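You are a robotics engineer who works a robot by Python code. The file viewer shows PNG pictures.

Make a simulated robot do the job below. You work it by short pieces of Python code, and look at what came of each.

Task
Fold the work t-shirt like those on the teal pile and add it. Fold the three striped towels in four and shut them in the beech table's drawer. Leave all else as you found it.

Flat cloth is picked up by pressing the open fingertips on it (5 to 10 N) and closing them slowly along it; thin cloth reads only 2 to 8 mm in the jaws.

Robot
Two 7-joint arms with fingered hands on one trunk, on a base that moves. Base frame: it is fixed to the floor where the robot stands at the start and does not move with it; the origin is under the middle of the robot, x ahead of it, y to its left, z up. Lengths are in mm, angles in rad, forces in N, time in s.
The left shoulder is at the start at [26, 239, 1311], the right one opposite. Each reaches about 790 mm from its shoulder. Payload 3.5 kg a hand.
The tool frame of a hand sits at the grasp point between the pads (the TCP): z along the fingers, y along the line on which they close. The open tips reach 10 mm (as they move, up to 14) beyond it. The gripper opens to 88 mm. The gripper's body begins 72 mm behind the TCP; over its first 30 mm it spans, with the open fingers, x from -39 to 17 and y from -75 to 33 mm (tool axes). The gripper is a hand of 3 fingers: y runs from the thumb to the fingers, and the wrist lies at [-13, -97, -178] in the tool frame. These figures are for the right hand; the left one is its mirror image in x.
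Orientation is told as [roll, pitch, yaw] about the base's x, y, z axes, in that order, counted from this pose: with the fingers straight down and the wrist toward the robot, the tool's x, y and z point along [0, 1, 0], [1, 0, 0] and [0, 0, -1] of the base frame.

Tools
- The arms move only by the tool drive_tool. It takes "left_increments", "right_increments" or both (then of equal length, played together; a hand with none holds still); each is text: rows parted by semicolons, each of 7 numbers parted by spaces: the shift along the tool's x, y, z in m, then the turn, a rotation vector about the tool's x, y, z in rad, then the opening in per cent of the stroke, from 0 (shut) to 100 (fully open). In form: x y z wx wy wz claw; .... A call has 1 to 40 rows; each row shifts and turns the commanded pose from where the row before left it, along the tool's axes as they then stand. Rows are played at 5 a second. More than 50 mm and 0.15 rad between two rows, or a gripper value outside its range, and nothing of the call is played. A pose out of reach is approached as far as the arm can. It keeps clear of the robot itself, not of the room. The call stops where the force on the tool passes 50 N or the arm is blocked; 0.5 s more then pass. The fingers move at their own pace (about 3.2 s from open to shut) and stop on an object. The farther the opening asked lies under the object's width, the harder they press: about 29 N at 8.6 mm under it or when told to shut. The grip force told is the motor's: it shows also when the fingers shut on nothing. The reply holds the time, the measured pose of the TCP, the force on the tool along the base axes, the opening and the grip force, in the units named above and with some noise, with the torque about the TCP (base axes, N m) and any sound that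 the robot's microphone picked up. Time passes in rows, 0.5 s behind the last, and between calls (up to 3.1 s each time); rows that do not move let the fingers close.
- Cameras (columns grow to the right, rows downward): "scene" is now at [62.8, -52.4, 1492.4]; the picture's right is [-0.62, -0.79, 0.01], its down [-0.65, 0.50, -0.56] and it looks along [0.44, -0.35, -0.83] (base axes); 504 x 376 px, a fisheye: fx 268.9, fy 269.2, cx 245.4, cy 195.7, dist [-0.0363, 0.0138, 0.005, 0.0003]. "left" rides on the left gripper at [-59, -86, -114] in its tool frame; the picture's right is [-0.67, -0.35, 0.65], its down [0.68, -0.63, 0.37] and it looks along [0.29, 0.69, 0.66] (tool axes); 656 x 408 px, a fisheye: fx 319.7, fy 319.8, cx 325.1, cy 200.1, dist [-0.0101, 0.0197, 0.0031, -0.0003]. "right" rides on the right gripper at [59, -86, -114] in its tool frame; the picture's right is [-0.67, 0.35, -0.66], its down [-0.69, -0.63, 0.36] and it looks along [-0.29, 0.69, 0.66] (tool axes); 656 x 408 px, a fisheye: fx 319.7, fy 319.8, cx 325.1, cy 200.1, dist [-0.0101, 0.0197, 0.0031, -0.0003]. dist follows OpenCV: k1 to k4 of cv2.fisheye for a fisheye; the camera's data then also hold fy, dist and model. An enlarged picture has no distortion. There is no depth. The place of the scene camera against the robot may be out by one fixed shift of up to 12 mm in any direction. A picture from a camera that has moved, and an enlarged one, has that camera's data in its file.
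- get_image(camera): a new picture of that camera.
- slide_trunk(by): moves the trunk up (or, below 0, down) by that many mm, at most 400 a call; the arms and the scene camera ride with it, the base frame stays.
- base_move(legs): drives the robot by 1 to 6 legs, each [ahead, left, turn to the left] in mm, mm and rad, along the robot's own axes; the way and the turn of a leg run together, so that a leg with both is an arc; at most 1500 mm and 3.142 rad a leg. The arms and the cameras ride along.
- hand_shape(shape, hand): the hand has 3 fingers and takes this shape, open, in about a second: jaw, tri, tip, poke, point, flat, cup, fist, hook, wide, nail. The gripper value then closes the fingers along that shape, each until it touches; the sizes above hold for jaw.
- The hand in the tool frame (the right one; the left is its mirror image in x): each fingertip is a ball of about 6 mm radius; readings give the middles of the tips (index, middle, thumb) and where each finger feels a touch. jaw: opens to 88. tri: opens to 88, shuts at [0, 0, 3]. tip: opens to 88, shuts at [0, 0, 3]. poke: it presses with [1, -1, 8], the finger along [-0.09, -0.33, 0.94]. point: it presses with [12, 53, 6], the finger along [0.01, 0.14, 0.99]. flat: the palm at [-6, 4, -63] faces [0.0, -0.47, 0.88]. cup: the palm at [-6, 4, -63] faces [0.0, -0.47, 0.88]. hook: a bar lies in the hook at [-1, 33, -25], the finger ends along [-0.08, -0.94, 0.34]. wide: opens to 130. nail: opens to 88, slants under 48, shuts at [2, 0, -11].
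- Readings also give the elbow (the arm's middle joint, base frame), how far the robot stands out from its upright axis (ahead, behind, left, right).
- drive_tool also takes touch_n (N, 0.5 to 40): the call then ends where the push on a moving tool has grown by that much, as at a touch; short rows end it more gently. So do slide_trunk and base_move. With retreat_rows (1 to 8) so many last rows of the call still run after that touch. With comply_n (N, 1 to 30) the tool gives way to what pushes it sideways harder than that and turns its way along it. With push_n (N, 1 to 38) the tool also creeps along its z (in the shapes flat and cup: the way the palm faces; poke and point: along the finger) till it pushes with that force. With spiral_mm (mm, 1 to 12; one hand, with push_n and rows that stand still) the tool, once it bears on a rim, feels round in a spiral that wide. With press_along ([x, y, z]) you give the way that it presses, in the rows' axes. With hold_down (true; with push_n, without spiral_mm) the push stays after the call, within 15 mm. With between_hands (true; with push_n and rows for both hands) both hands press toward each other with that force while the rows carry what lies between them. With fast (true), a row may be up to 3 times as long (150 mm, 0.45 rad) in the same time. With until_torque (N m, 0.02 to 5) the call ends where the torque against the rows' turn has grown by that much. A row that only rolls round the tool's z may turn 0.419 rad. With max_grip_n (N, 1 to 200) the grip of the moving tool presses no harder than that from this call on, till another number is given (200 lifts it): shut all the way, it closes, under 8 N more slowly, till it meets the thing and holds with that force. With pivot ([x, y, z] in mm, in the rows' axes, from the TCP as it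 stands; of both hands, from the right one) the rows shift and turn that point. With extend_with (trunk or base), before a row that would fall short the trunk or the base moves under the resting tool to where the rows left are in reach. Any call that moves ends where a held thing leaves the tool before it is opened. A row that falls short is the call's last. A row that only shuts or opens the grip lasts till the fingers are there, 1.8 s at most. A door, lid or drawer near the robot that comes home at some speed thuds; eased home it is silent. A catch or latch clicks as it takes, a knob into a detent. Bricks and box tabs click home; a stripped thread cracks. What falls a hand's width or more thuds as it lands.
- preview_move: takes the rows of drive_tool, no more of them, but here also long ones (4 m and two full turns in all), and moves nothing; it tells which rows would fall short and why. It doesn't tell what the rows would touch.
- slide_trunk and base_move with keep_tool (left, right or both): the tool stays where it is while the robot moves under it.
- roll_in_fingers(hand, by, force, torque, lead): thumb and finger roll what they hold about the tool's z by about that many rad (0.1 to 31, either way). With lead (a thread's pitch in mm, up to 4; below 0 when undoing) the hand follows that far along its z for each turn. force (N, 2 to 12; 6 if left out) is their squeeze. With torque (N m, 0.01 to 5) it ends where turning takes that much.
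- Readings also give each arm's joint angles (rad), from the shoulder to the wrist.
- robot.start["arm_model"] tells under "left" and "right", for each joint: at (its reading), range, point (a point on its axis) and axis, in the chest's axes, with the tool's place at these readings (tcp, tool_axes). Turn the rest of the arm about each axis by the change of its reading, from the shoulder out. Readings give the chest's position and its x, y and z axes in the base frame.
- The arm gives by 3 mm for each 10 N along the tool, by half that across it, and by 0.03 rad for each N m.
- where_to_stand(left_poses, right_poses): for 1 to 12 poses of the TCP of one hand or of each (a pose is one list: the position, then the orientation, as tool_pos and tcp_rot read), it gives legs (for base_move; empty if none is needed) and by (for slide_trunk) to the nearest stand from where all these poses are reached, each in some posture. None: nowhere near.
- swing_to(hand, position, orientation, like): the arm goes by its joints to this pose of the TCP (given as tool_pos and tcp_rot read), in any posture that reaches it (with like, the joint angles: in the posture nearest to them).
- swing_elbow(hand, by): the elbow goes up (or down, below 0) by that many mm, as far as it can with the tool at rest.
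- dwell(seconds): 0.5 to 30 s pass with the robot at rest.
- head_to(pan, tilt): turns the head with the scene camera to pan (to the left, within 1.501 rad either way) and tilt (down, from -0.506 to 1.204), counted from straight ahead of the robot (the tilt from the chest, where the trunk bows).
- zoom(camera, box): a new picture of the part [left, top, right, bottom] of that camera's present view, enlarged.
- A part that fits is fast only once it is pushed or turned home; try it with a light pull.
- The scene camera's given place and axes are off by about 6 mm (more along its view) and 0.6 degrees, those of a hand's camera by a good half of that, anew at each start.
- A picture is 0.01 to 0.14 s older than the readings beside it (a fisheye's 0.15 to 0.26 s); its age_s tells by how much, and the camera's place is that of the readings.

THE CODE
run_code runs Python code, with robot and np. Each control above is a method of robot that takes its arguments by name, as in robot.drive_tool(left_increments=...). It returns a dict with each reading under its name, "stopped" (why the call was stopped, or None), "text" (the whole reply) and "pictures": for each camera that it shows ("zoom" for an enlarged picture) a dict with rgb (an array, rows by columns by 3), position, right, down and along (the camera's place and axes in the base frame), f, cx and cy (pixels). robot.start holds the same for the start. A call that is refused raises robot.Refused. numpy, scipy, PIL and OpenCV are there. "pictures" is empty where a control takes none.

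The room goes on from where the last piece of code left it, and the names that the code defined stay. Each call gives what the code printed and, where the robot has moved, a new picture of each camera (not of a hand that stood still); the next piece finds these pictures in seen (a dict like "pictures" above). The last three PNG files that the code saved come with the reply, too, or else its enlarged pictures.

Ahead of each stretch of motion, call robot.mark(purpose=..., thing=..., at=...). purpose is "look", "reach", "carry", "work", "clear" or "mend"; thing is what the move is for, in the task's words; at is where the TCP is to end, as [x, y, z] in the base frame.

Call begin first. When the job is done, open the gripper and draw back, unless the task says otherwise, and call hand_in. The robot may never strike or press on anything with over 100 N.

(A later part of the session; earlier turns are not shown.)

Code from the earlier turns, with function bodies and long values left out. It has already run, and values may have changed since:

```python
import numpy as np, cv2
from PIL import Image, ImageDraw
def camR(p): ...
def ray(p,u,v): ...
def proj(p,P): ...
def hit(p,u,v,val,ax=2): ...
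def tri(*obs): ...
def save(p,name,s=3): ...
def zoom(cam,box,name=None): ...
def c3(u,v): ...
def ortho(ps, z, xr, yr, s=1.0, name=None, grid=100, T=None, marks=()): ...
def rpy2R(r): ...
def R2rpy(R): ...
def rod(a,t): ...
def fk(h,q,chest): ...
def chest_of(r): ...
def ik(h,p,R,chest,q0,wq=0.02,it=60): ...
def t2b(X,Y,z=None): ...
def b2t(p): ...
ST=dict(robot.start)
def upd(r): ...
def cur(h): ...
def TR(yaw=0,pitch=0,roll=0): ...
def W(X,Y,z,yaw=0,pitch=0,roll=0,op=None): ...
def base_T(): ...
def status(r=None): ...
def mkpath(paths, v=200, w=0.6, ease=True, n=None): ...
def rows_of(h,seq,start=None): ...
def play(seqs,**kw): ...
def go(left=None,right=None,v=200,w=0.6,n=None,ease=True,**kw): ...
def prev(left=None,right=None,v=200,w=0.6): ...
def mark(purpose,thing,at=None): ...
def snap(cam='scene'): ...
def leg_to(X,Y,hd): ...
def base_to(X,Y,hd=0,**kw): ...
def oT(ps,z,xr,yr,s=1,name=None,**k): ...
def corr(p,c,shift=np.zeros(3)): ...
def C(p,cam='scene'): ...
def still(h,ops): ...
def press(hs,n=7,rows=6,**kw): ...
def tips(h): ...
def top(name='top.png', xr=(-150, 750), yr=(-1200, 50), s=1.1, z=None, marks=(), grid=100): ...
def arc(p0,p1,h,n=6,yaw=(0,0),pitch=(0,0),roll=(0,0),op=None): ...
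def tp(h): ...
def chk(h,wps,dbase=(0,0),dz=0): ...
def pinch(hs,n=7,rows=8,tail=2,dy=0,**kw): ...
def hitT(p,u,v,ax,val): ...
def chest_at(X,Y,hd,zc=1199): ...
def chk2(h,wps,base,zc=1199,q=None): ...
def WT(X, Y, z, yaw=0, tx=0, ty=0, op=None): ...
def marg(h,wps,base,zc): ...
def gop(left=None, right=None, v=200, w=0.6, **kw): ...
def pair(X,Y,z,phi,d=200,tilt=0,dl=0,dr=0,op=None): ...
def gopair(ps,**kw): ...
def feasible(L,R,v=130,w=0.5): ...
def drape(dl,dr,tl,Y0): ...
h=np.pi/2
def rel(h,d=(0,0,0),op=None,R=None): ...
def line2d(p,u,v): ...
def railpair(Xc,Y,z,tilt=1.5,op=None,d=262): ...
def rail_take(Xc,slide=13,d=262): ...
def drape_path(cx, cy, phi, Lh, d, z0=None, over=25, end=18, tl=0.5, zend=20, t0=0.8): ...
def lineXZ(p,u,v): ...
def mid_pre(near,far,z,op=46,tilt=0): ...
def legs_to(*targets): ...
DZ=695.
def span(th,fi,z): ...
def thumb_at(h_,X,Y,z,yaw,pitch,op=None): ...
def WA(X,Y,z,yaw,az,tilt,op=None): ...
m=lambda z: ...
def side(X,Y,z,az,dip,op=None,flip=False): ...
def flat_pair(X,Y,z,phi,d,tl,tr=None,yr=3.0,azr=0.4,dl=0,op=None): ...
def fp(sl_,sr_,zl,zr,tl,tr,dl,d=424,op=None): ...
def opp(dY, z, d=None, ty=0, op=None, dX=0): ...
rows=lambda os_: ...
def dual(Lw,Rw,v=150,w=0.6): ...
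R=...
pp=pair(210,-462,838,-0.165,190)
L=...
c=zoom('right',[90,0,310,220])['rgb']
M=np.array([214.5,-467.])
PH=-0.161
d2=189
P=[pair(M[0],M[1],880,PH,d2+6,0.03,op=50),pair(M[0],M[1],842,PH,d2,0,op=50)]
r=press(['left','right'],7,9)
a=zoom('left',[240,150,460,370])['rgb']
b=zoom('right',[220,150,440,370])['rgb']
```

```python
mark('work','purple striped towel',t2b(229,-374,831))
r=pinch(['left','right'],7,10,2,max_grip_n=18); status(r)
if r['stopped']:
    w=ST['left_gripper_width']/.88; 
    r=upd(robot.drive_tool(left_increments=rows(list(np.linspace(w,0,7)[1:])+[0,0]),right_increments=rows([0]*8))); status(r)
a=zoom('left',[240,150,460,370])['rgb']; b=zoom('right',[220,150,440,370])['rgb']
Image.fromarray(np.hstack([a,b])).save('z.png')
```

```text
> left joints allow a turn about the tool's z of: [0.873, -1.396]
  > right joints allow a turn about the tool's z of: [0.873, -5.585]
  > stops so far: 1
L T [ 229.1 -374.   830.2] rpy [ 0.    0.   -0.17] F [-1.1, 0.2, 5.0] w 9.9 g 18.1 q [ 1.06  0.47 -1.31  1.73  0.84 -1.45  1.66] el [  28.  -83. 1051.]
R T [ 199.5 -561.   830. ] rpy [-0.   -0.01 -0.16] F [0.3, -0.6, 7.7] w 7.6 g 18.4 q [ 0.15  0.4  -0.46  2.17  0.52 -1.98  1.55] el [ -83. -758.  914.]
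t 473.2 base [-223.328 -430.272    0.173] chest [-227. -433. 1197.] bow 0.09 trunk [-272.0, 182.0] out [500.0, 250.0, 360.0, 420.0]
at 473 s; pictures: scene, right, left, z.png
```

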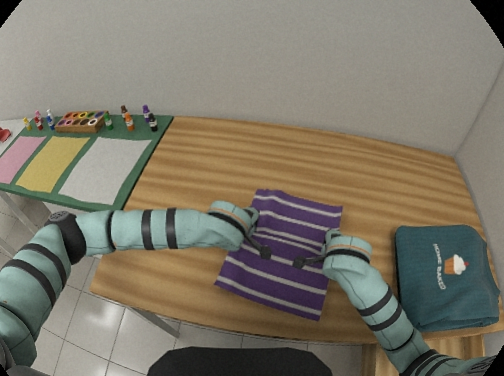

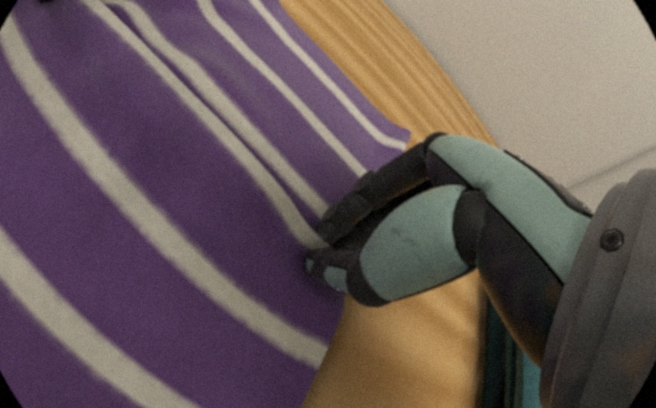

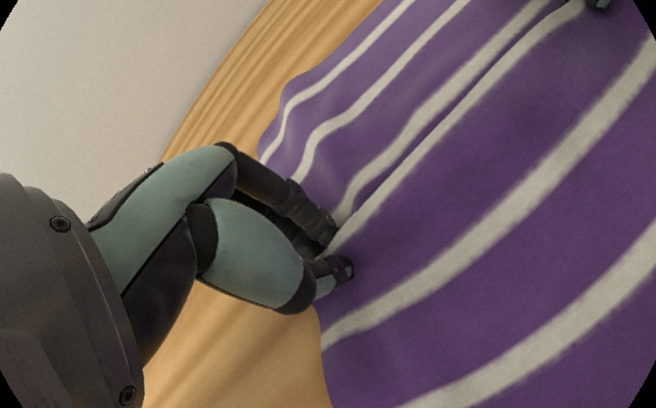

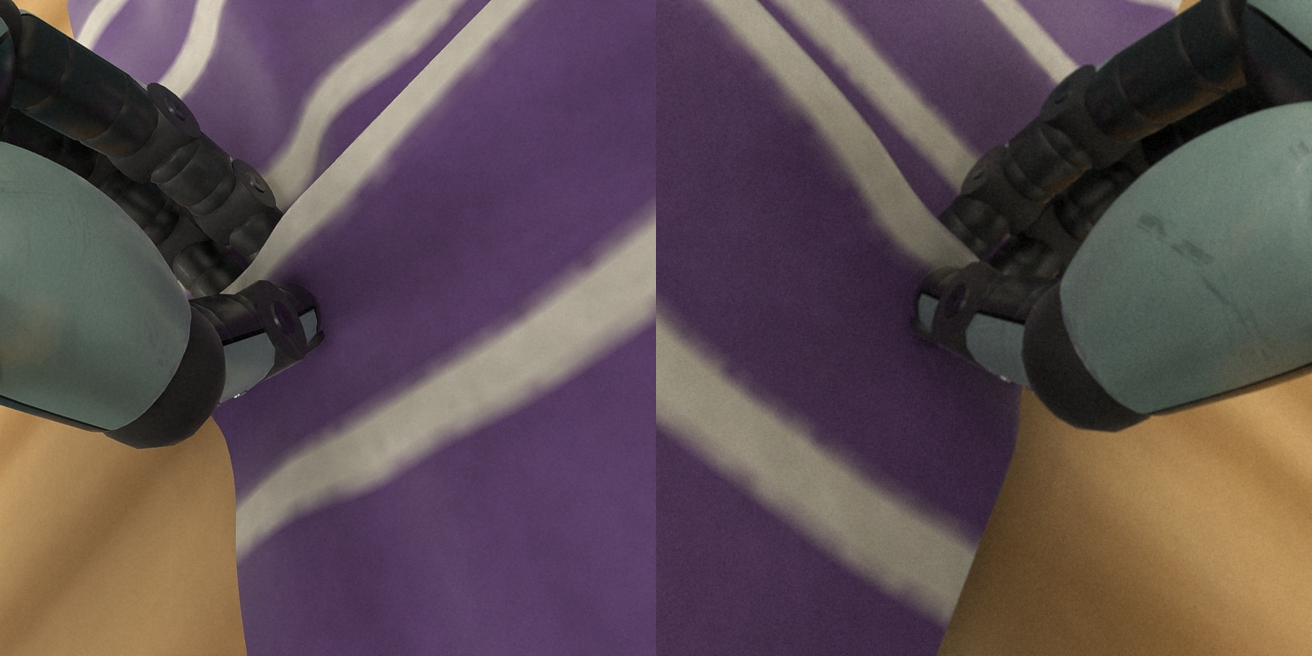

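```python
P=[pair(M[0],M[1],880,PH,d2,.05),pair(M[0]+8,M[1]+10,985,PH+0.04,d2,.25),pair(275,-310,1115,0.17,d2,.45)]
mark('carry','purple striped towel',P[-1][0][0])
r=gopair(P,v=140); status(r)
zoom('scene',[160,60,340,240],'z2.png');
```

```text
> left joints allow a turn about the tool's z of: [5.585, -0.524]
  > right joints allow a turn about the tool's z of: [0.873, -5.585]
  > stops so far: 1
L T [ 258.6 -215.3 1112.2] rpy [ 0.   -0.45  0.18] F [-0.3, -2.3, -1.5] w 4.3 g 18.0 q [ 1.22  0.97 -0.87  2.26  1.13 -1.98  1.98] el [  -5.   30. 1167.]
R T [ 291.6 -403.8 1112. ] rpy [-0.   -0.44  0.17] F [0.9, -1.4, -5.0] w 6.2 g 17.9 q [ 0.92  0.21 -0.45  2.12  0.78 -2.35  1.54] el [ 103. -628. 1013.]
t 477.4 base [-223.328 -430.272    0.173] chest [-225. -432. 1196.] bow 0.09 trunk [-272.0, 182.0] out [540.0, 250.0, 490.0, 320.0]
at 477 s; pictures: scene, right, left, z2.png
```

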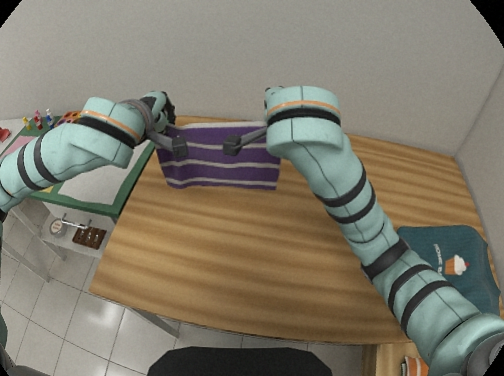

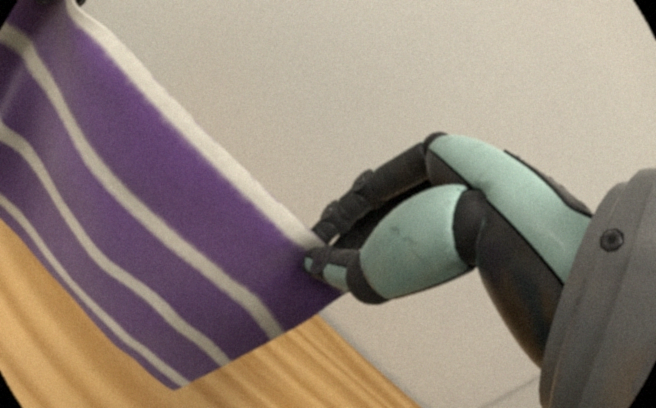

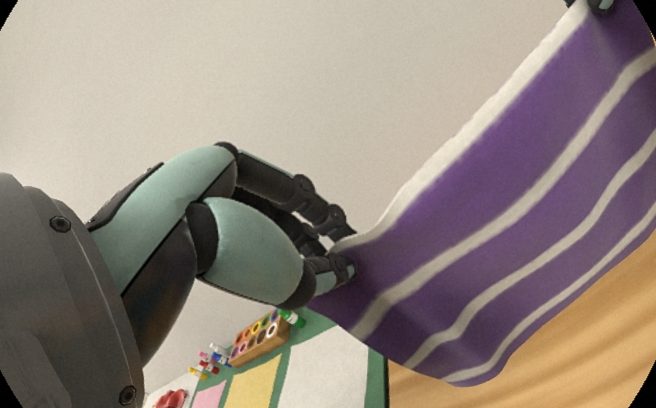

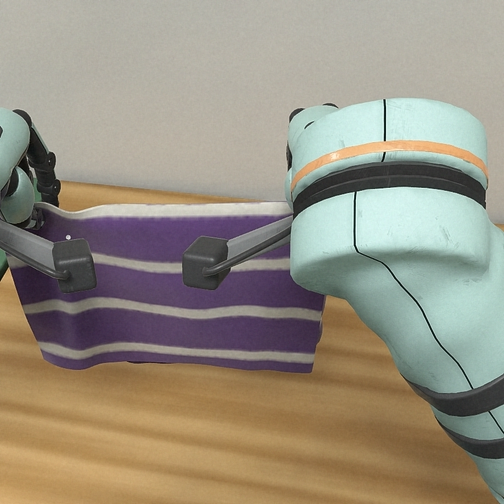

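```python
mark('carry','purple striped towel',t2b(-90,-945,1112))
r=upd(robot.base_move(legs=legs_to((-262,-424,-0.55),(-247,-432,-h)))); status(r)
zoom('scene',[130,100,370,340],'z2.png');
```

```text
> stops so far: 1
L T [-135.6 -952.  1111.7] rpy [ 0.   -0.45 -1.6 ] F [0.1, 0.3, -1.5] w 4.1 g 18.6 q [ 1.22  0.97 -0.87  2.26  1.13 -1.98  1.98] el [ 159. -745. 1167.]
R T [-326.  -945.9 1111.3] rpy [ 0.   -0.44 -1.61] F [-1.6, -0.2, -1.9] w 6.0 g 17.6 q [ 0.92  0.21 -0.45  2.11  0.78 -2.34  1.54] el [-508. -715. 1013.]
t 482.8 base [-246.679 -433.076   -1.609] chest [-248. -435. 1196.] bow 0.09 trunk [-272.0, 182.0] out [540.0, 250.0, 490.0, 320.0]
at 483 s; pictures: scene, right, left, z2.png
```

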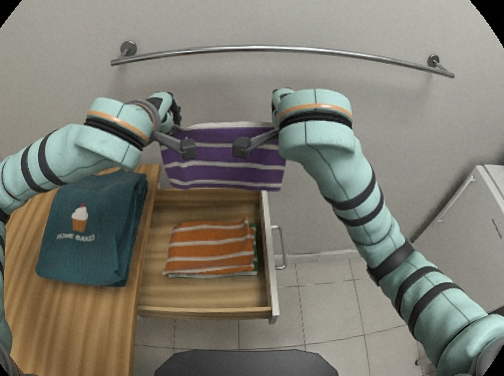

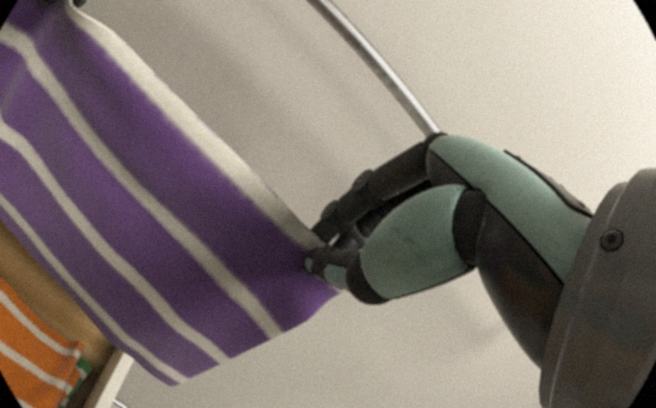

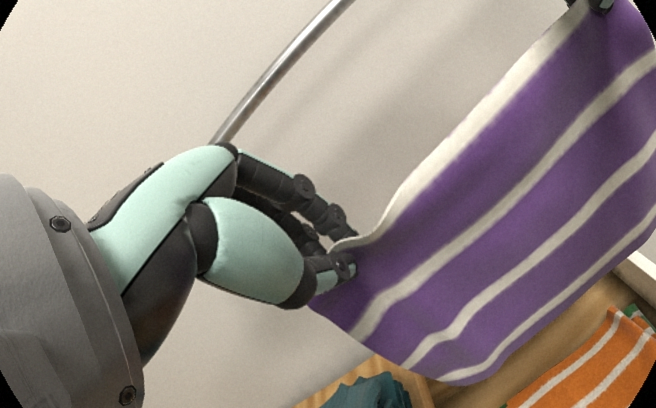

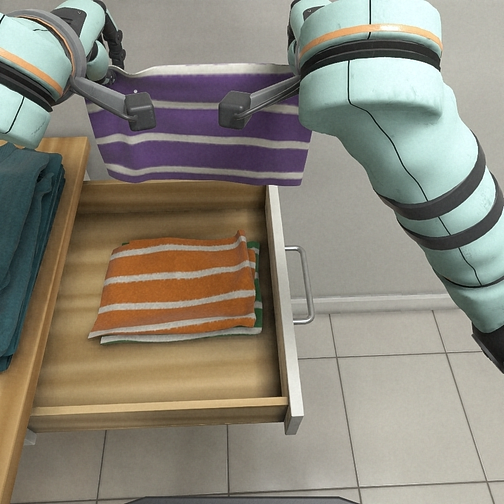

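```python
ps=top('top.png',(-400,60),(-1130,-690),1.8,z=712,grid=50)
P=[pair(-170,-1030,990,-h,189,0.42)]+drape_path(-167,-928,-h,174,189,z0=DZ+20,over=22,end=20,tl=0.25,zend=26,t0=0.4)
print([b2t(p[0][0]).round() for p in P]); print(feasible([p[0] for p in P],[p[1] for p in P],140))
chk2('left',[p[0] for p in P],tuple(base_T()),1197,np.array(ST['left_joint angles']));
```

```text
[array([  -76., -1030.,   990.]), array([  -73., -1049.,   909.]), array([  -73., -1032.,   864.]), array([ -73., -939.,  792.]), array([ -73., -886.,  759.]), array([ -73., -861.,  741.])]
(True, 19, 'every row is in reach')
  l [  -76. -1030.   990.] q [ 0.73  0.73 -0.57  1.91  0.6  -1.5   1.37] err 0.0 0.0 el [ 147. -692. 1028.] wr [ -63. -869. 1113.]
  l [  -73. -1049.   909.] q [ 0.59  0.54 -0.48  1.69  0.37 -1.24  1.15] err 0.0 0.0 el [ 110. -666.  978.] wr [ -60. -891. 1035.]
  l [  -73. -1032.   864.] q [ 0.48  0.47 -0.46  1.67  0.23 -1.13  1.1 ] err 0.0 0.0 el [  98. -636.  952.] wr [ -60. -874.  990.]
  l [ -73. -939.  792.] q [ 0.21  0.44 -0.49  1.82  0.08 -1.11  1.12] err 0.0 0.0 el [ 102. -553.  920.] wr [ -60. -790.  930.]
  l [ -73. -886.  759.] q [ 0.08  0.44 -0.52  1.88  0.06 -1.12  1.14] err 0.0 0.0 el [ 106. -513.  915.] wr [ -60. -748.  907.]
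  l [ -73. -861.  741.] q [ 0.01  0.43 -0.54  1.88 -0.03 -1.06  1.16] err 0.0 0.0 el [ 106. -490.  914.] wr [ -60. -723.  889.]
at 484 s; pictures: scene, top.png
```

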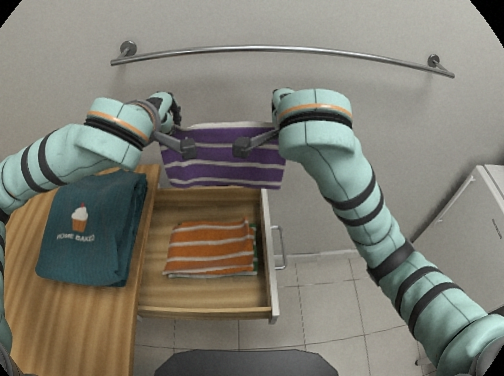

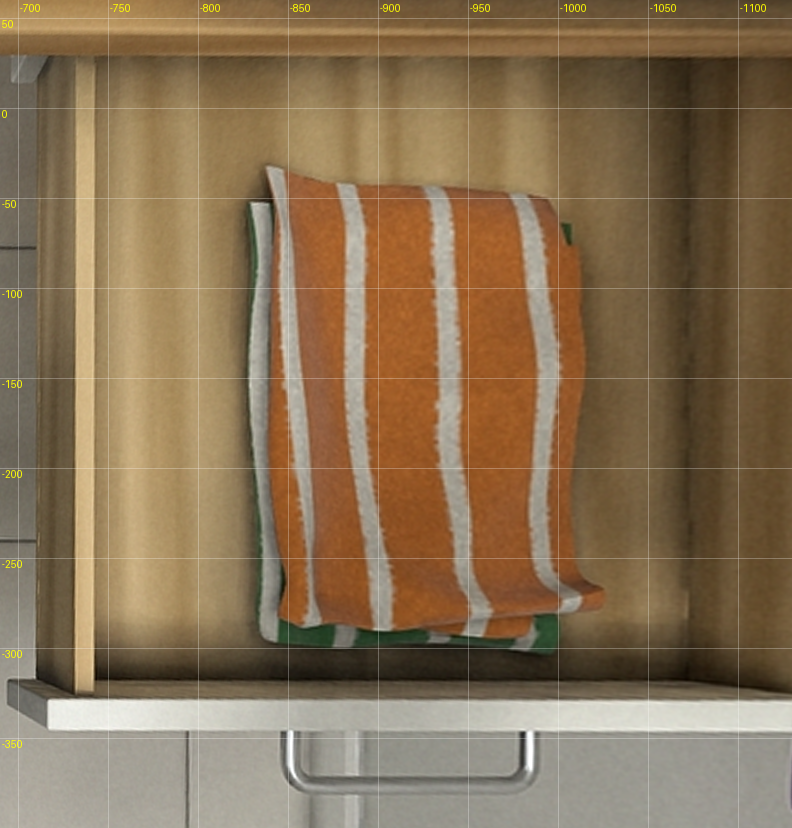

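```python
P=[pair(-172,-1026,990,-h,189,0.42)]+drape_path(-169,-923,-h,174,189,z0=DZ+20,over=22,end=18,tl=0.27,zend=26,t0=0.4)
mark('carry','purple striped towel',P[-1][0][0])
r=gopair(P,v=140); status(r)
zoom('scene',[130,170,320,340],'z2.png');
```

```text
> left joints allow a turn about the tool's z of: [5.411, -1.745]
  > right joints allow a turn about the tool's z of: [0.698, -3.491]
  > stops so far: 1
L T [ -74.3 -853.7  741.1] rpy [-0.   -0.27 -1.57] F [-1.0, -1.2, -1.7] w 4.1 g 18.3 q [ 0.44  0.85 -1.19  1.93  0.03 -1.32  1.99] el [ 183. -605.  994.]
R T [-263.3 -854.7  741.2] rpy [ 0.   -0.27 -1.57] F [-1.0, 0.0, -1.9] w 6.0 g 17.9 q [ 0.49  0.27 -1.14  1.63  0.   -1.49  1.81] el [-538. -598.  925.]
t 488.1 base [-246.679 -433.076   -1.609] chest [-247. -433. 1196.] bow 0.09 trunk [-272.0, 182.0] out [460.0, 250.0, 510.0, 350.0]
at 488 s; pictures: scene, right, left, z2.png
```

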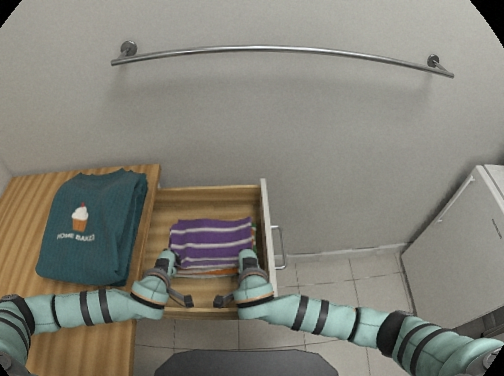

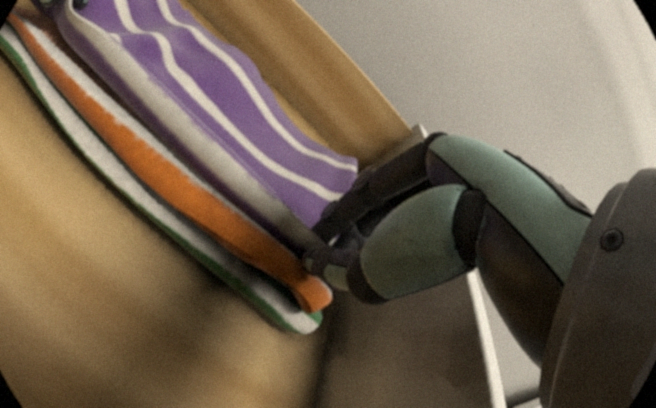

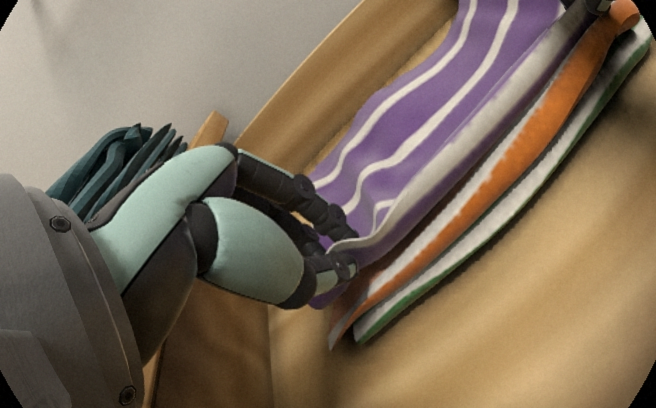

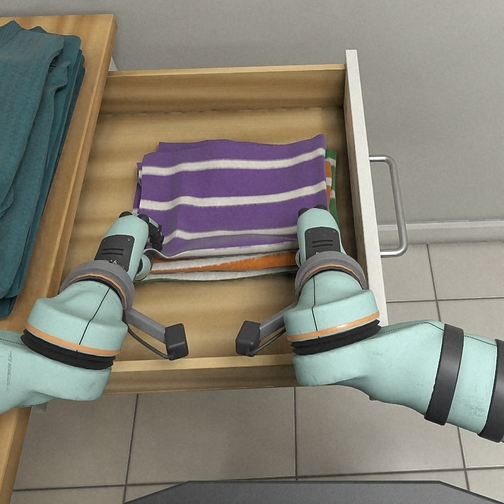

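```python
mark('clear','purple striped towel',t2b(-90,-865,880))
r=gop([rel('left',(0,11,-1),0),rel('left',(-2,22,0),32)],[rel('right',(0,9,-1),0),rel('right',(0,20,0),32)],v=16)
P=[pair(-170,-828,778,-h,188,0.27,op=34),pair(-188,-860,895,-h,200,0.35,op=34)]
r=gopair(P,v=140); status(r)
zoom('scene',[130,170,320,340],'z2.png');
```

```text
> left joints allow a turn about the tool's z of: [1.745, -1.396]
  > right joints allow a turn about the tool's z of: [0.524, -5.934]
  > stops so far: 1
L T [ -88.8 -860.1  895.1] rpy [ 0.   -0.35 -1.57] F [0.7, -0.3, -2.6] w 29.0 g 0.1 q [ 0.51  0.92 -0.96  2.35  0.4  -1.73  1.9 ] el [ 198. -623. 1022.]
R T [-287.3 -860.   895.7] rpy [ 0.   -0.34 -1.57] F [-1.2, 1.1, -4.6] w 26.5 g 0.2 q [ 0.48  0.29 -0.91  2.09  0.23 -1.88  1.6 ] el [-545. -599.  928.]
t 492.0 base [-246.679 -433.076   -1.609] chest [-247. -433. 1197.] bow 0.09 trunk [-272.0, 182.0] out [470.0, 250.0, 520.0, 360.0]
at 492 s; pictures: scene, right, left, z2.png
```

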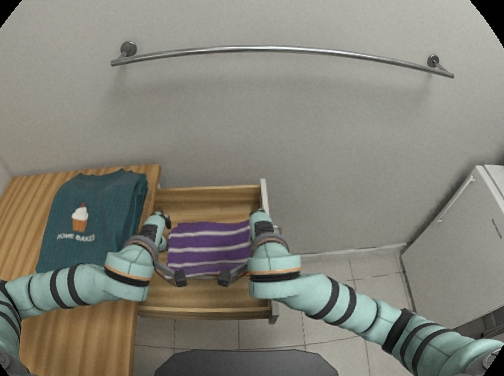

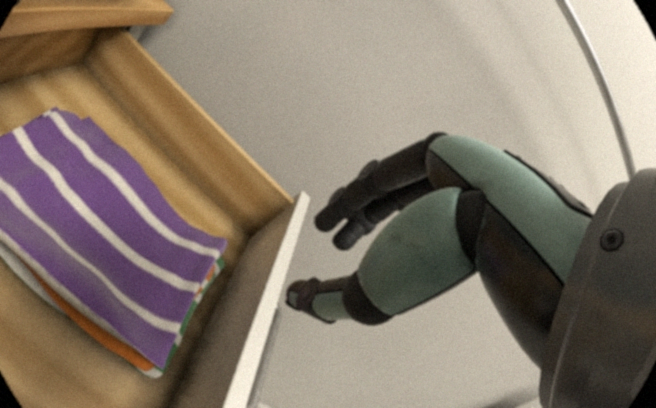

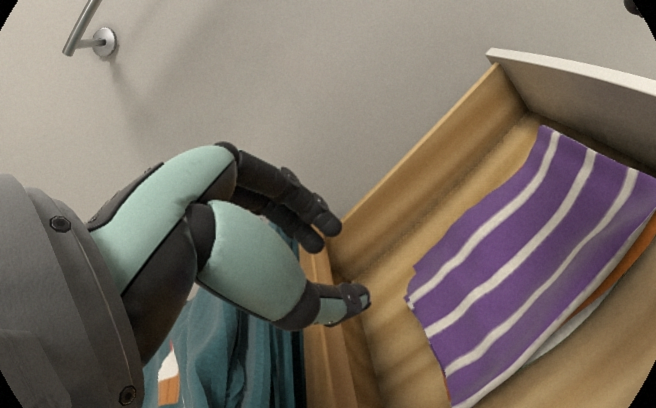

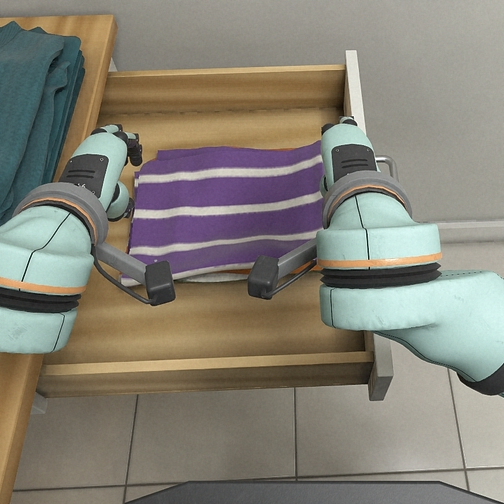

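```python
pl=C(snap('left'),'left'); pr=C(snap('right'),'right'); psn=C(snap())
zl=zoom('left',[390,100,656,408]); zr=zoom('right',[0,90,310,400])
Image.fromarray(np.hstack([zl['rgb'],zr['rgb']])).save('z.png')
for Yp,zp,az,tl in((-800,745,-0.5,0.85),(-790,750,-0.6,0.8),(-780,750,-0.7,0.8)):
    R=[WA(-385,-840,890,-1.15,-1.2,0.45,15),WA(-425,Yp-8,800,az-0.15,az-0.15,tl-0.1,0),WA(-375,Yp,zp,az,az,tl,0),WA(-180,Yp,zp,az,az,tl,0),WA(0,Yp,zp,az,az,tl,0)]
    L=[WA(-80,-855,950,-h,-h,0.45,60),WA(-60,-850,1000,-h,-h,0.55,90),WA(-50,-850,1030,-h,-h,0.6,100)]; L+=[L[-1]]*2
    print(Yp,feasible(L,R,160,0.6))
    chk2('right',R,tuple(base_T()),1197,np.array(ST['right_joint angles']))
```

```text
-800 (False, 24, 'left hand would fall short: row 7, 8, 9, 10, 11, 12 (row 7: joint 4 at its end (1 is at the shoulder); short by 9.0 mm and 0.017 rad; the last pose is in reach with the trunk moved by 50.0 mm; with extend_with the robot looks for a place from which the rows are in reach)')
  r [-385. -840.  890.] q [ 0.21  0.79 -0.68  2.29  0.27 -1.02  1.03] err 0.0 0.0 el [-688. -521.  975.] wr [-461. -694. 1008.]
  r [-425. -808.  800.] q [ 0.13  0.96 -0.78  1.76 -0.16  0.43  0.6 ] err 0.0 0.0 el [-722. -493. 1007.] wr [-586. -702.  864.]
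  r [-375. -800.  745.] q [ 0.22  0.74 -0.88  1.44 -0.33  0.75  0.46] err 0.0 0.0 el [-673. -520.  962.] wr [-554. -716.  790.]
  r [-180. -800.  745.] q [ 0.3   0.32 -0.99  1.37 -0.28  0.36  0.43] err 0.0 0.0 el [-557. -548.  912.] wr [-359. -716.  790.]
  r [  -0. -800.  745.] q [ 0.48 -0.22 -1.02  0.78  0.02  0.4   0.  ] err 0.0 0.0 el [-391. -583.  931.] wr [-179. -716.  790.]
-790 (False, 23, 'left hand would fall short: row 6, 7, 8, 9, 10 (row 6: joint 4 at its end (1 is at the shoulder); short by 10.0 mm and 0.017 rad; the last pose is in reach with the trunk moved by 50.0 mm; with extend_with the robot looks for a place from which the rows are in reach)')
  r [-385. -840.  890.] q [ 0.21  0.79 -0.68  2.29  0.27 -1.02  1.03] err 0.0 0.0 el [-688. -521.  975.] wr [-461. -694. 1008.]
  r [-425. -798.  800.] q [ 0.03  0.94 -0.71  1.87 -0.13  0.24  0.64] err 0.0 0.0 el [-719. -468. 1001.] wr [-572. -679.  874.]
  r [-375. -790.  750.] q [ 0.13  0.76 -0.84  1.58 -0.25  0.54  0.47] err 0.0 0.0 el [-680. -493.  963.] wr [-543. -690.  804.]
  r [-180. -790.  750.] q [ 0.21  0.31 -0.95  1.49 -0.21  0.17  0.39] err 0.0 0.0 el [-555. -518.  905.] wr [-348. -690.  804.]
  r [  -0. -790.  750.] q [ 0.32 -0.26 -0.9   0.93  0.01  0.22 -0.09] err 0.0 0.0 el [-386. -543.  920.] wr [-168. -690.  804.]
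-780 (False, 23, 'left hand would fall short: row 6, 7, 8, 9, 10 (row 6: joint 4 at its end (1 is at the shoulder); short by 12.0 mm and 0.017 rad; the last pose is in reach with the trunk moved by 50.0 mm; with extend_with the robot looks for a place from which the rows are in reach)')
  r [-385. -840.  890.] q [ 0.21  0.79 -0.68  2.29  0.27 -1.02  1.03] err 0.0 0.0 el [-688. -521.  975.] wr [-461. -694. 1008.]
  r [-425. -788.  800.] q [-0.1   0.86 -0.61  1.93 -0.2   0.14  0.68] err 0.0 0.0 el [-703. -433.  986.] wr [-559. -655.  874.]
  r [-375. -780.  750.] q [ 0.01  0.71 -0.74  1.65 -0.25  0.46  0.44] err 0.0 0.0 el [-668. -459.  953.] wr [-532. -664.  804.]
  r [-180. -780.  750.] q [ 0.08  0.24 -0.87  1.53 -0.23  0.13  0.3 ] err 0.0 0.0 el [-536. -478.  897.] wr [-337. -664.  804.]
  r [   0. -780.  750.] q [ 0.19 -0.32 -0.83  0.96  0.1   0.22 -0.35] err 0.0 0.0 el [-371. -510.  919.] wr [-157. -664.  804.]
at 492 s; pictures: scene, z.png
```

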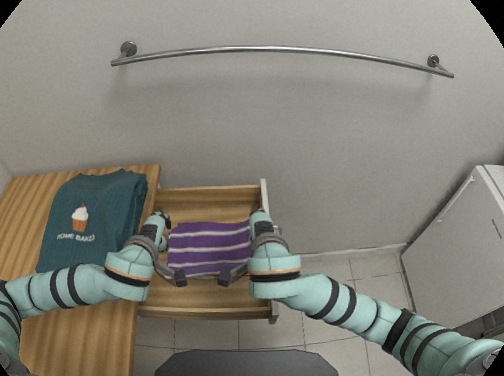

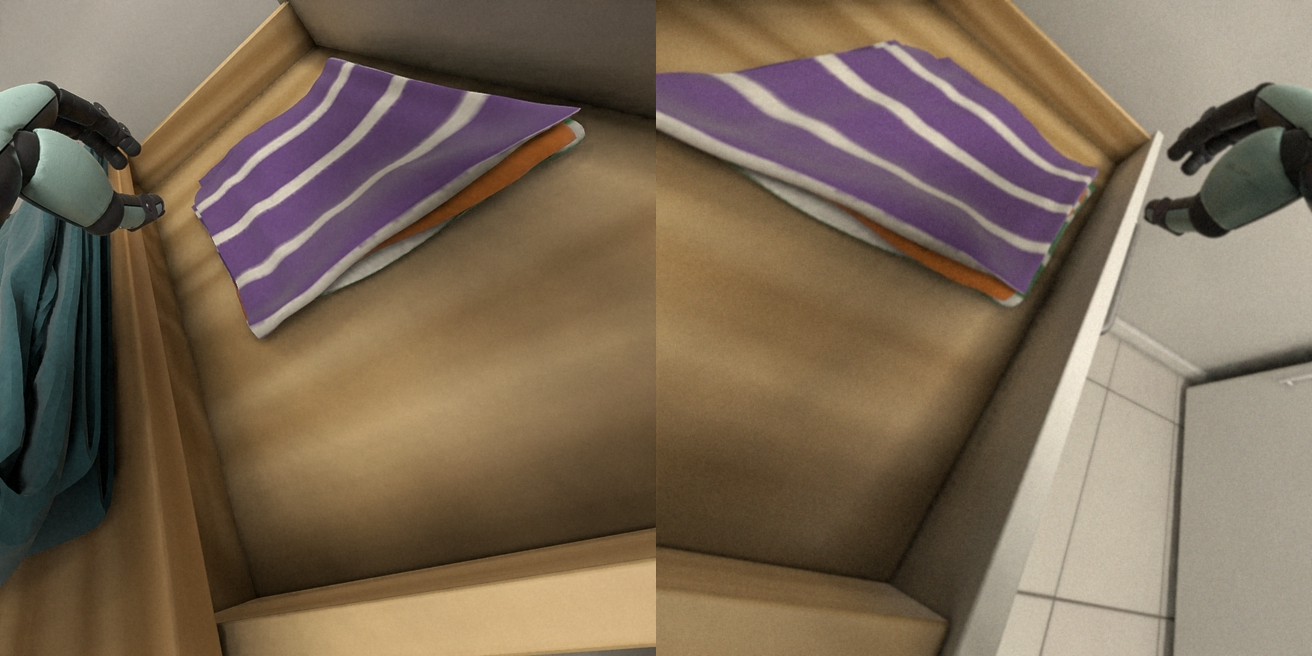

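```python
zl_,zr_=C(zl,'left'),C(zr,'right')
for a,b in(((580,108),(366,293)),((329,58),(442,168)),((193,207),(232,41)),((283,1),(492,140))):
    X,e=tri((zl_,*a),(zr_,*b)); print(b2t(X).round(),e)
Yp,zp,az,tl=-800,742,-0.5,0.88
R=[WA(-385,-840,890,-1.15,-1.2,0.45,15),WA(-415,Yp-8,800,az-0.15,az-0.15,tl-0.1,0),WA(-368,Yp,zp,az,az,tl,0)]
L=[WA(-80,-890,950,-h,-h,0.42,60),WA(-55,-925,1000,-h,-h,0.5,90),WA(-45,-940,1020,-h,-h,0.55,100)]
print(feasible(L+[L[-1]]*2,R+[WA(-180,Yp,zp,az,az,tl,0),WA(6,Yp,zp,az,az,tl,0)],160,0.6))
```

```text
[-288. -842.  732.] [1.2, 1.2]
[ -286. -1022.   722.] [0.4, 0.4]
[ -40. -968.  725.] [2.8, 2.8]
[ -322. -1111.   771.] [4.3, 4.3]
(True, 24, 'every row is in reach')
at 492 s; pictures: scene
```

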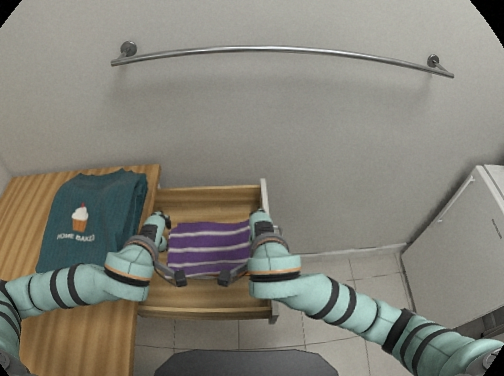

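```python
zp=738
R=[WA(-385,-840,890,-1.15,-1.2,0.45,15),WA(-415,Yp-8,800,az-0.15,az-0.15,tl-0.1,0),WA(-368,Yp,zp,az,az,tl,0)]
mark('reach',"beech table's drawer",R[-1][0])
r=gop(L,R,v=170,w=0.6); status(r)
zoom('scene',[130,170,320,340],'z2.png');
```

```text
> left joints allow a turn about the tool's z of: [1.047, -1.745]
  > right joints allow a turn about the tool's z of: [2.618, -3.316]
  > stops so far: 1
L T [ -44.7 -939.7 1019.7] rpy [-0.   -0.55 -1.57] F [-0.1, 0.5, -1.8] w 86.9 g 0.0 q [ 0.67  1.13 -0.73  2.35  0.55 -1.57  1.8 ] el [ 229. -646. 1096.]
R T [-368.5 -801.5  737.3] rpy [-0.01 -0.88 -0.49] F [-1.6, 2.7, -2.5] w 0.0 g 3.3 q [ 0.09  0.55 -0.59  1.38 -0.83  0.89  0.68] el [-633. -486.  928.]
t 495.6 base [-246.679 -433.076   -1.609] chest [-248. -433. 1196.] bow 0.09 trunk [-272.0, 182.0] out [550.0, 250.0, 550.0, 460.0]
at 496 s; pictures: scene, right, left, z2.png
```

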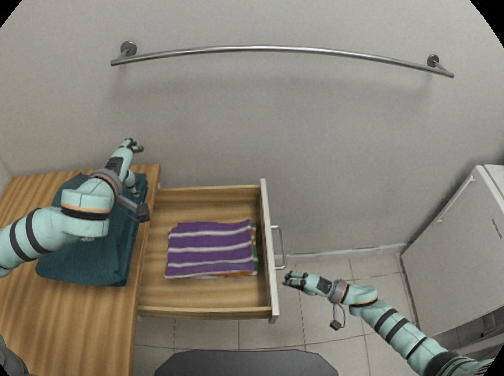

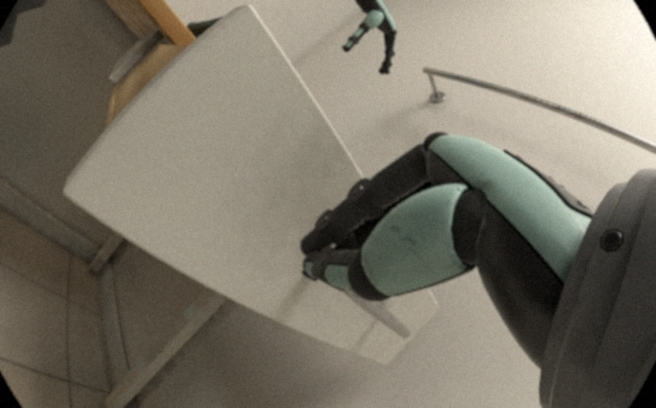

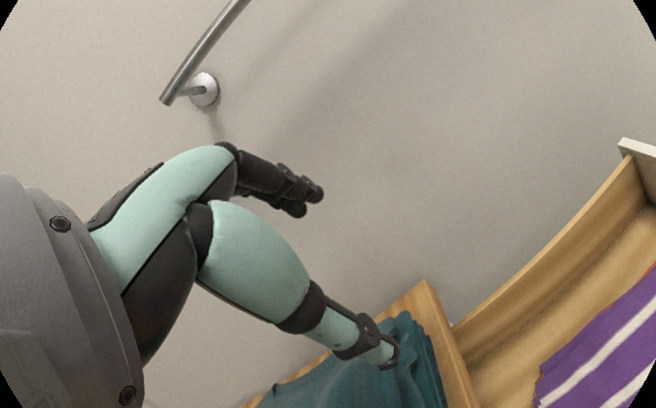

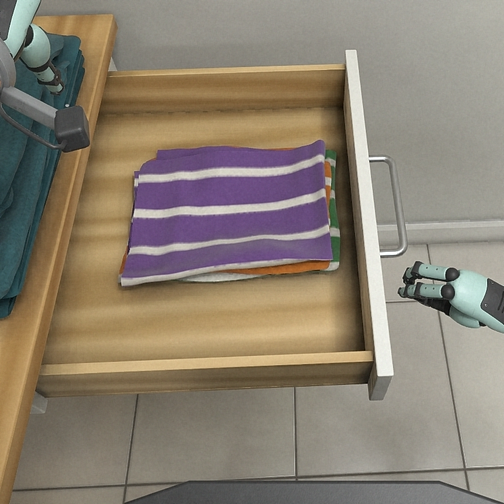

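```python
mark('work',"beech table's drawer",t2b(-3,Yp,zp))
xs=list(np.arange(-361,-335,7.))+[-330,-317]+list(np.arange(-299,-60,20.))+[-46,-36,-29]
seq={'right':[(t2b(x,Yp,zp),WA(0,0,0,az,az,tl)[1],0.) for x in xs]}
r=play(seq); status(r)
zoom('scene',[90,170,280,340],'z2.png');
```

```text
> right joints allow a turn about the tool's z of: [0.349, -1.745]
  > stops so far: 1
L T [ -45.4 -940.  1019.7] rpy [ 0.   -0.55 -1.57] F [-0.2, -0.1, -0.4] w 86.9 g 0.1 q [ 0.67  1.13 -0.73  2.35  0.55 -1.57  1.8 ] el [ 229. -645. 1096.]
R T [ -33.7 -801.   738.2] rpy [ 0.   -0.88 -0.5 ] F [-14.0, 2.0, -1.6] w 1.5 g 3.1 q [ 0.7  -0.05 -1.52  0.88  0.98  0.63 -0.55] el [-433. -632.  946.]
t 501.4 base [-246.775 -433.101   -1.609] chest [-249. -434. 1197.] bow 0.09 trunk [-272.0, 182.0] out [550.0, 250.0, 550.0, 310.0]
at 501 s; pictures: scene, right, z2.png
```

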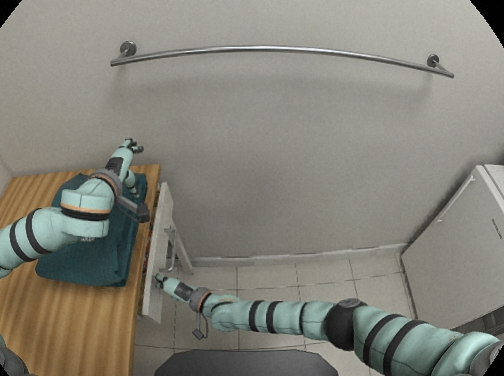

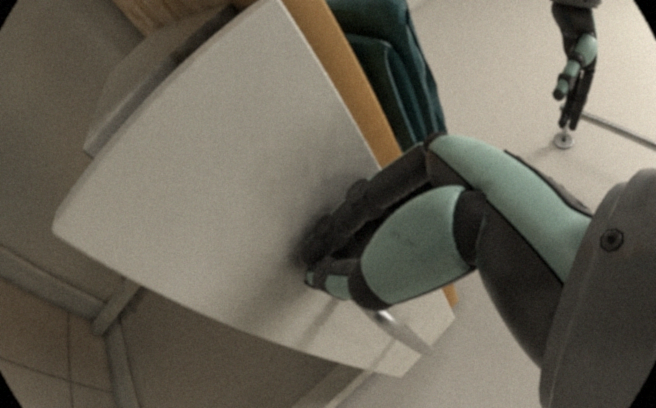

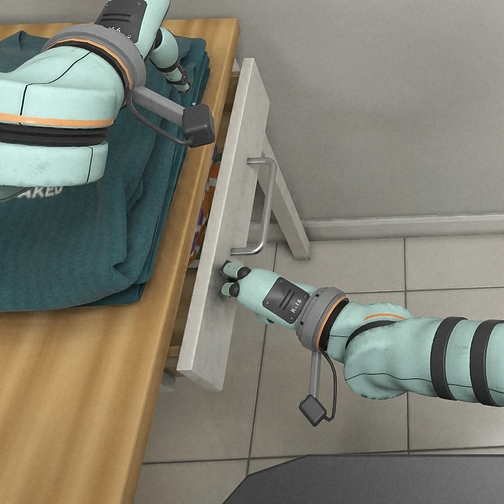

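```python
seq={'right':[(t2b(x,Yp,zp),WA(0,0,0,az,az,tl)[1],0.) for x in np.arange(-26,15,4.)]}
r=play(seq,touch_n=12); status(r)
zoom('scene',[90,170,280,340],'z2.png');
```

```text
> right hand out of reach, approached as far as the arm can: row 8 (row 8: the arm would meet the robot's body; short by 4.0 mm and 0.0 rad)
  > right joints allow a turn about the tool's z of: [0.0, -1.047]
  > heard: click
  > stops so far: 1
L T [ -46.3 -939.9 1019.9] rpy [ 0.   -0.55 -1.57] F [0.1, -0.4, -2.0] w 86.9 g 0.0 q [ 0.67  1.13 -0.73  2.35  0.55 -1.57  1.8 ] el [ 229. -645. 1096.]
R T [  -4.  -800.2  738.1] rpy [ 0.   -0.88 -0.5 ] F [-17.5, 4.4, 1.3] w 2.9 g 2.9 q [ 0.74 -0.18 -1.55  0.7   0.95  0.66 -0.47] el [-393. -628.  955.]
t 503.4 base [-246.775 -433.101   -1.609] chest [-250. -433. 1197.] bow 0.09 trunk [-272.0, 182.0] out [550.0, 250.0, 550.0, 310.0]
at 503 s; pictures: scene, right, z2.png
```

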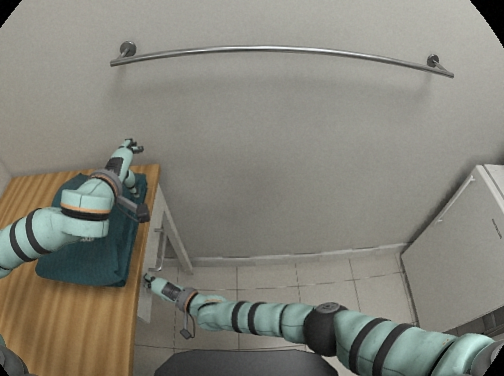

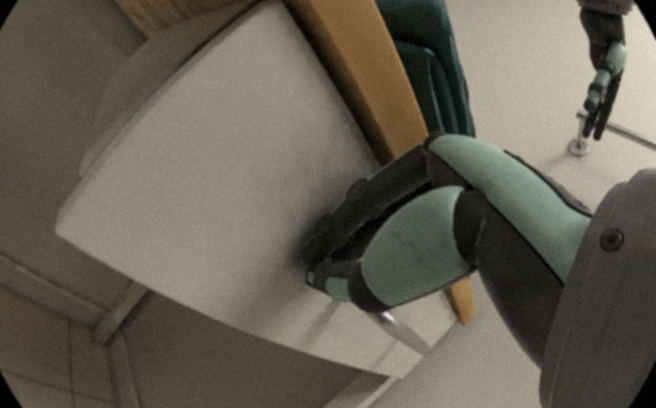

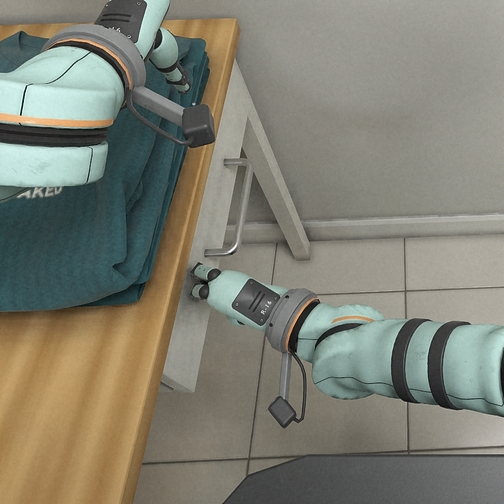

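```python
z1=zoom('right',[20,0,320,300],'z.png')
z2=zoom('scene',[125,205,205,335],'z2.png')
p=C(z2)
Image.fromarray(z2['rgb']).resize((1008,1008*z2['rgb'].shape[0]//z2['rgb'].shape[1]),Image.LANCZOS).save('z2.png')
print(z2['rgb'].shape)
ps=top('top.png',(-150,120),(-1130,-690),2.0,z=737,grid=50)
```

```text
(504, 504, 3)
at 503 s; pictures: z.png, z2.png, top.png
```

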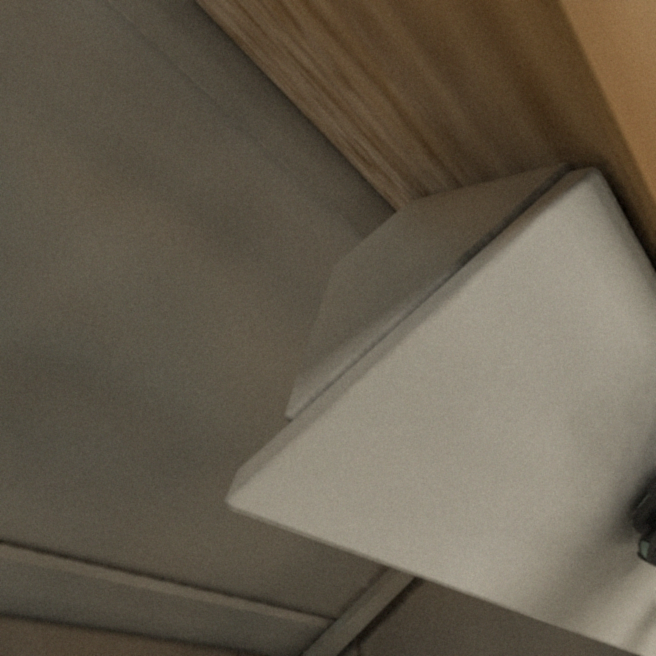

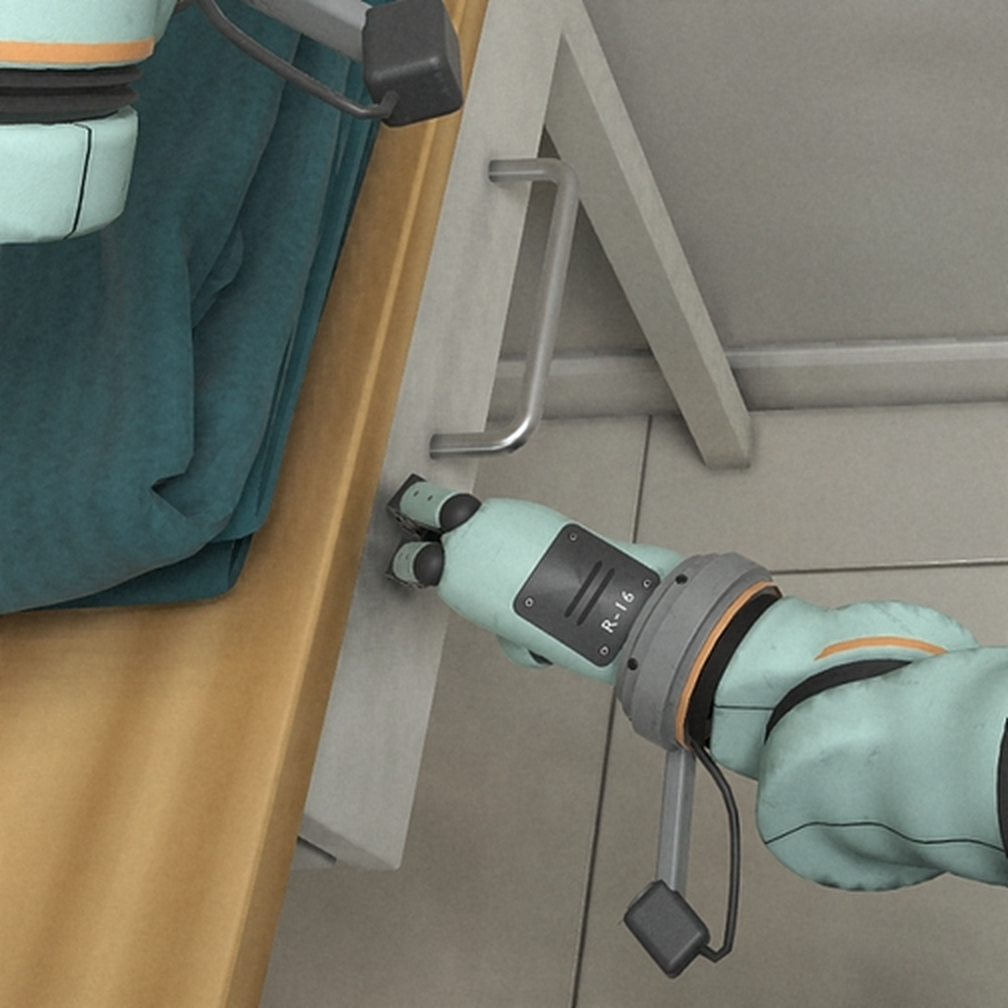

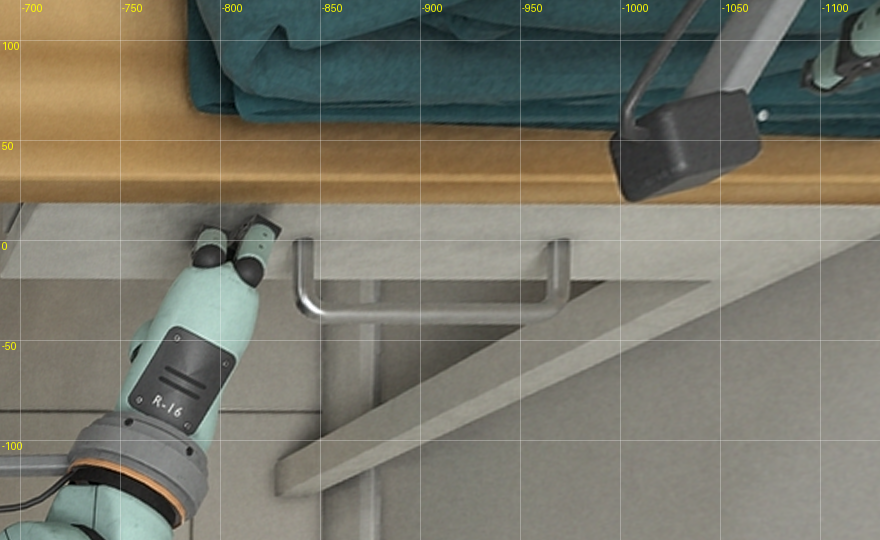

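```python
R=[WA(-75,-800,745,az,az,tl,8),WA(-270,-830,830,-0.9,-0.9,0.7,55),WA(-430,-910,985,-1.45,-1.45,0.55,100)]
L=[WA(-55,-940,1025,-h,-h,0.55,100),WA(-95,-945,1042,-h,-h,0.55,100),WA(-135,-950,1055,-h,-h,0.55,100)]
mark('clear',"beech table's drawer",R[-1][0])
r=gop(L,R,v=160,w=0.6); status(r)
zoom('scene',[10,140,230,360],'z2.png');
```

```text
> left joints allow a turn about the tool's z of: [5.585, -1.396]
  > right joints allow a turn about the tool's z of: [1.047, -6.109]
  > stops so far: 1
L T [-134.3 -949.3 1055.5] rpy [-0.   -0.55 -1.57] F [2.2, -0.6, -1.5] w 86.9 g 0.1 q [ 0.88  0.8  -0.78  2.28  0.71 -1.97  1.85] el [ 145. -717. 1066.]
R T [-425.4 -908.1  984.7] rpy [ 0.   -0.55 -1.45] F [-2.7, 0.3, -3.5] w 88.1 g 0.0 q [ 0.74  1.06 -0.94  2.34  2.7   1.43 -2.19] el [-726. -626. 1085.]
t 507.6 base [-246.679 -433.076   -1.609] chest [-249. -434. 1196.] bow 0.09 trunk [-272.0, 182.0] out [560.0, 250.0, 480.0, 540.0]
at 508 s; pictures: scene, right, left, z2.png
```

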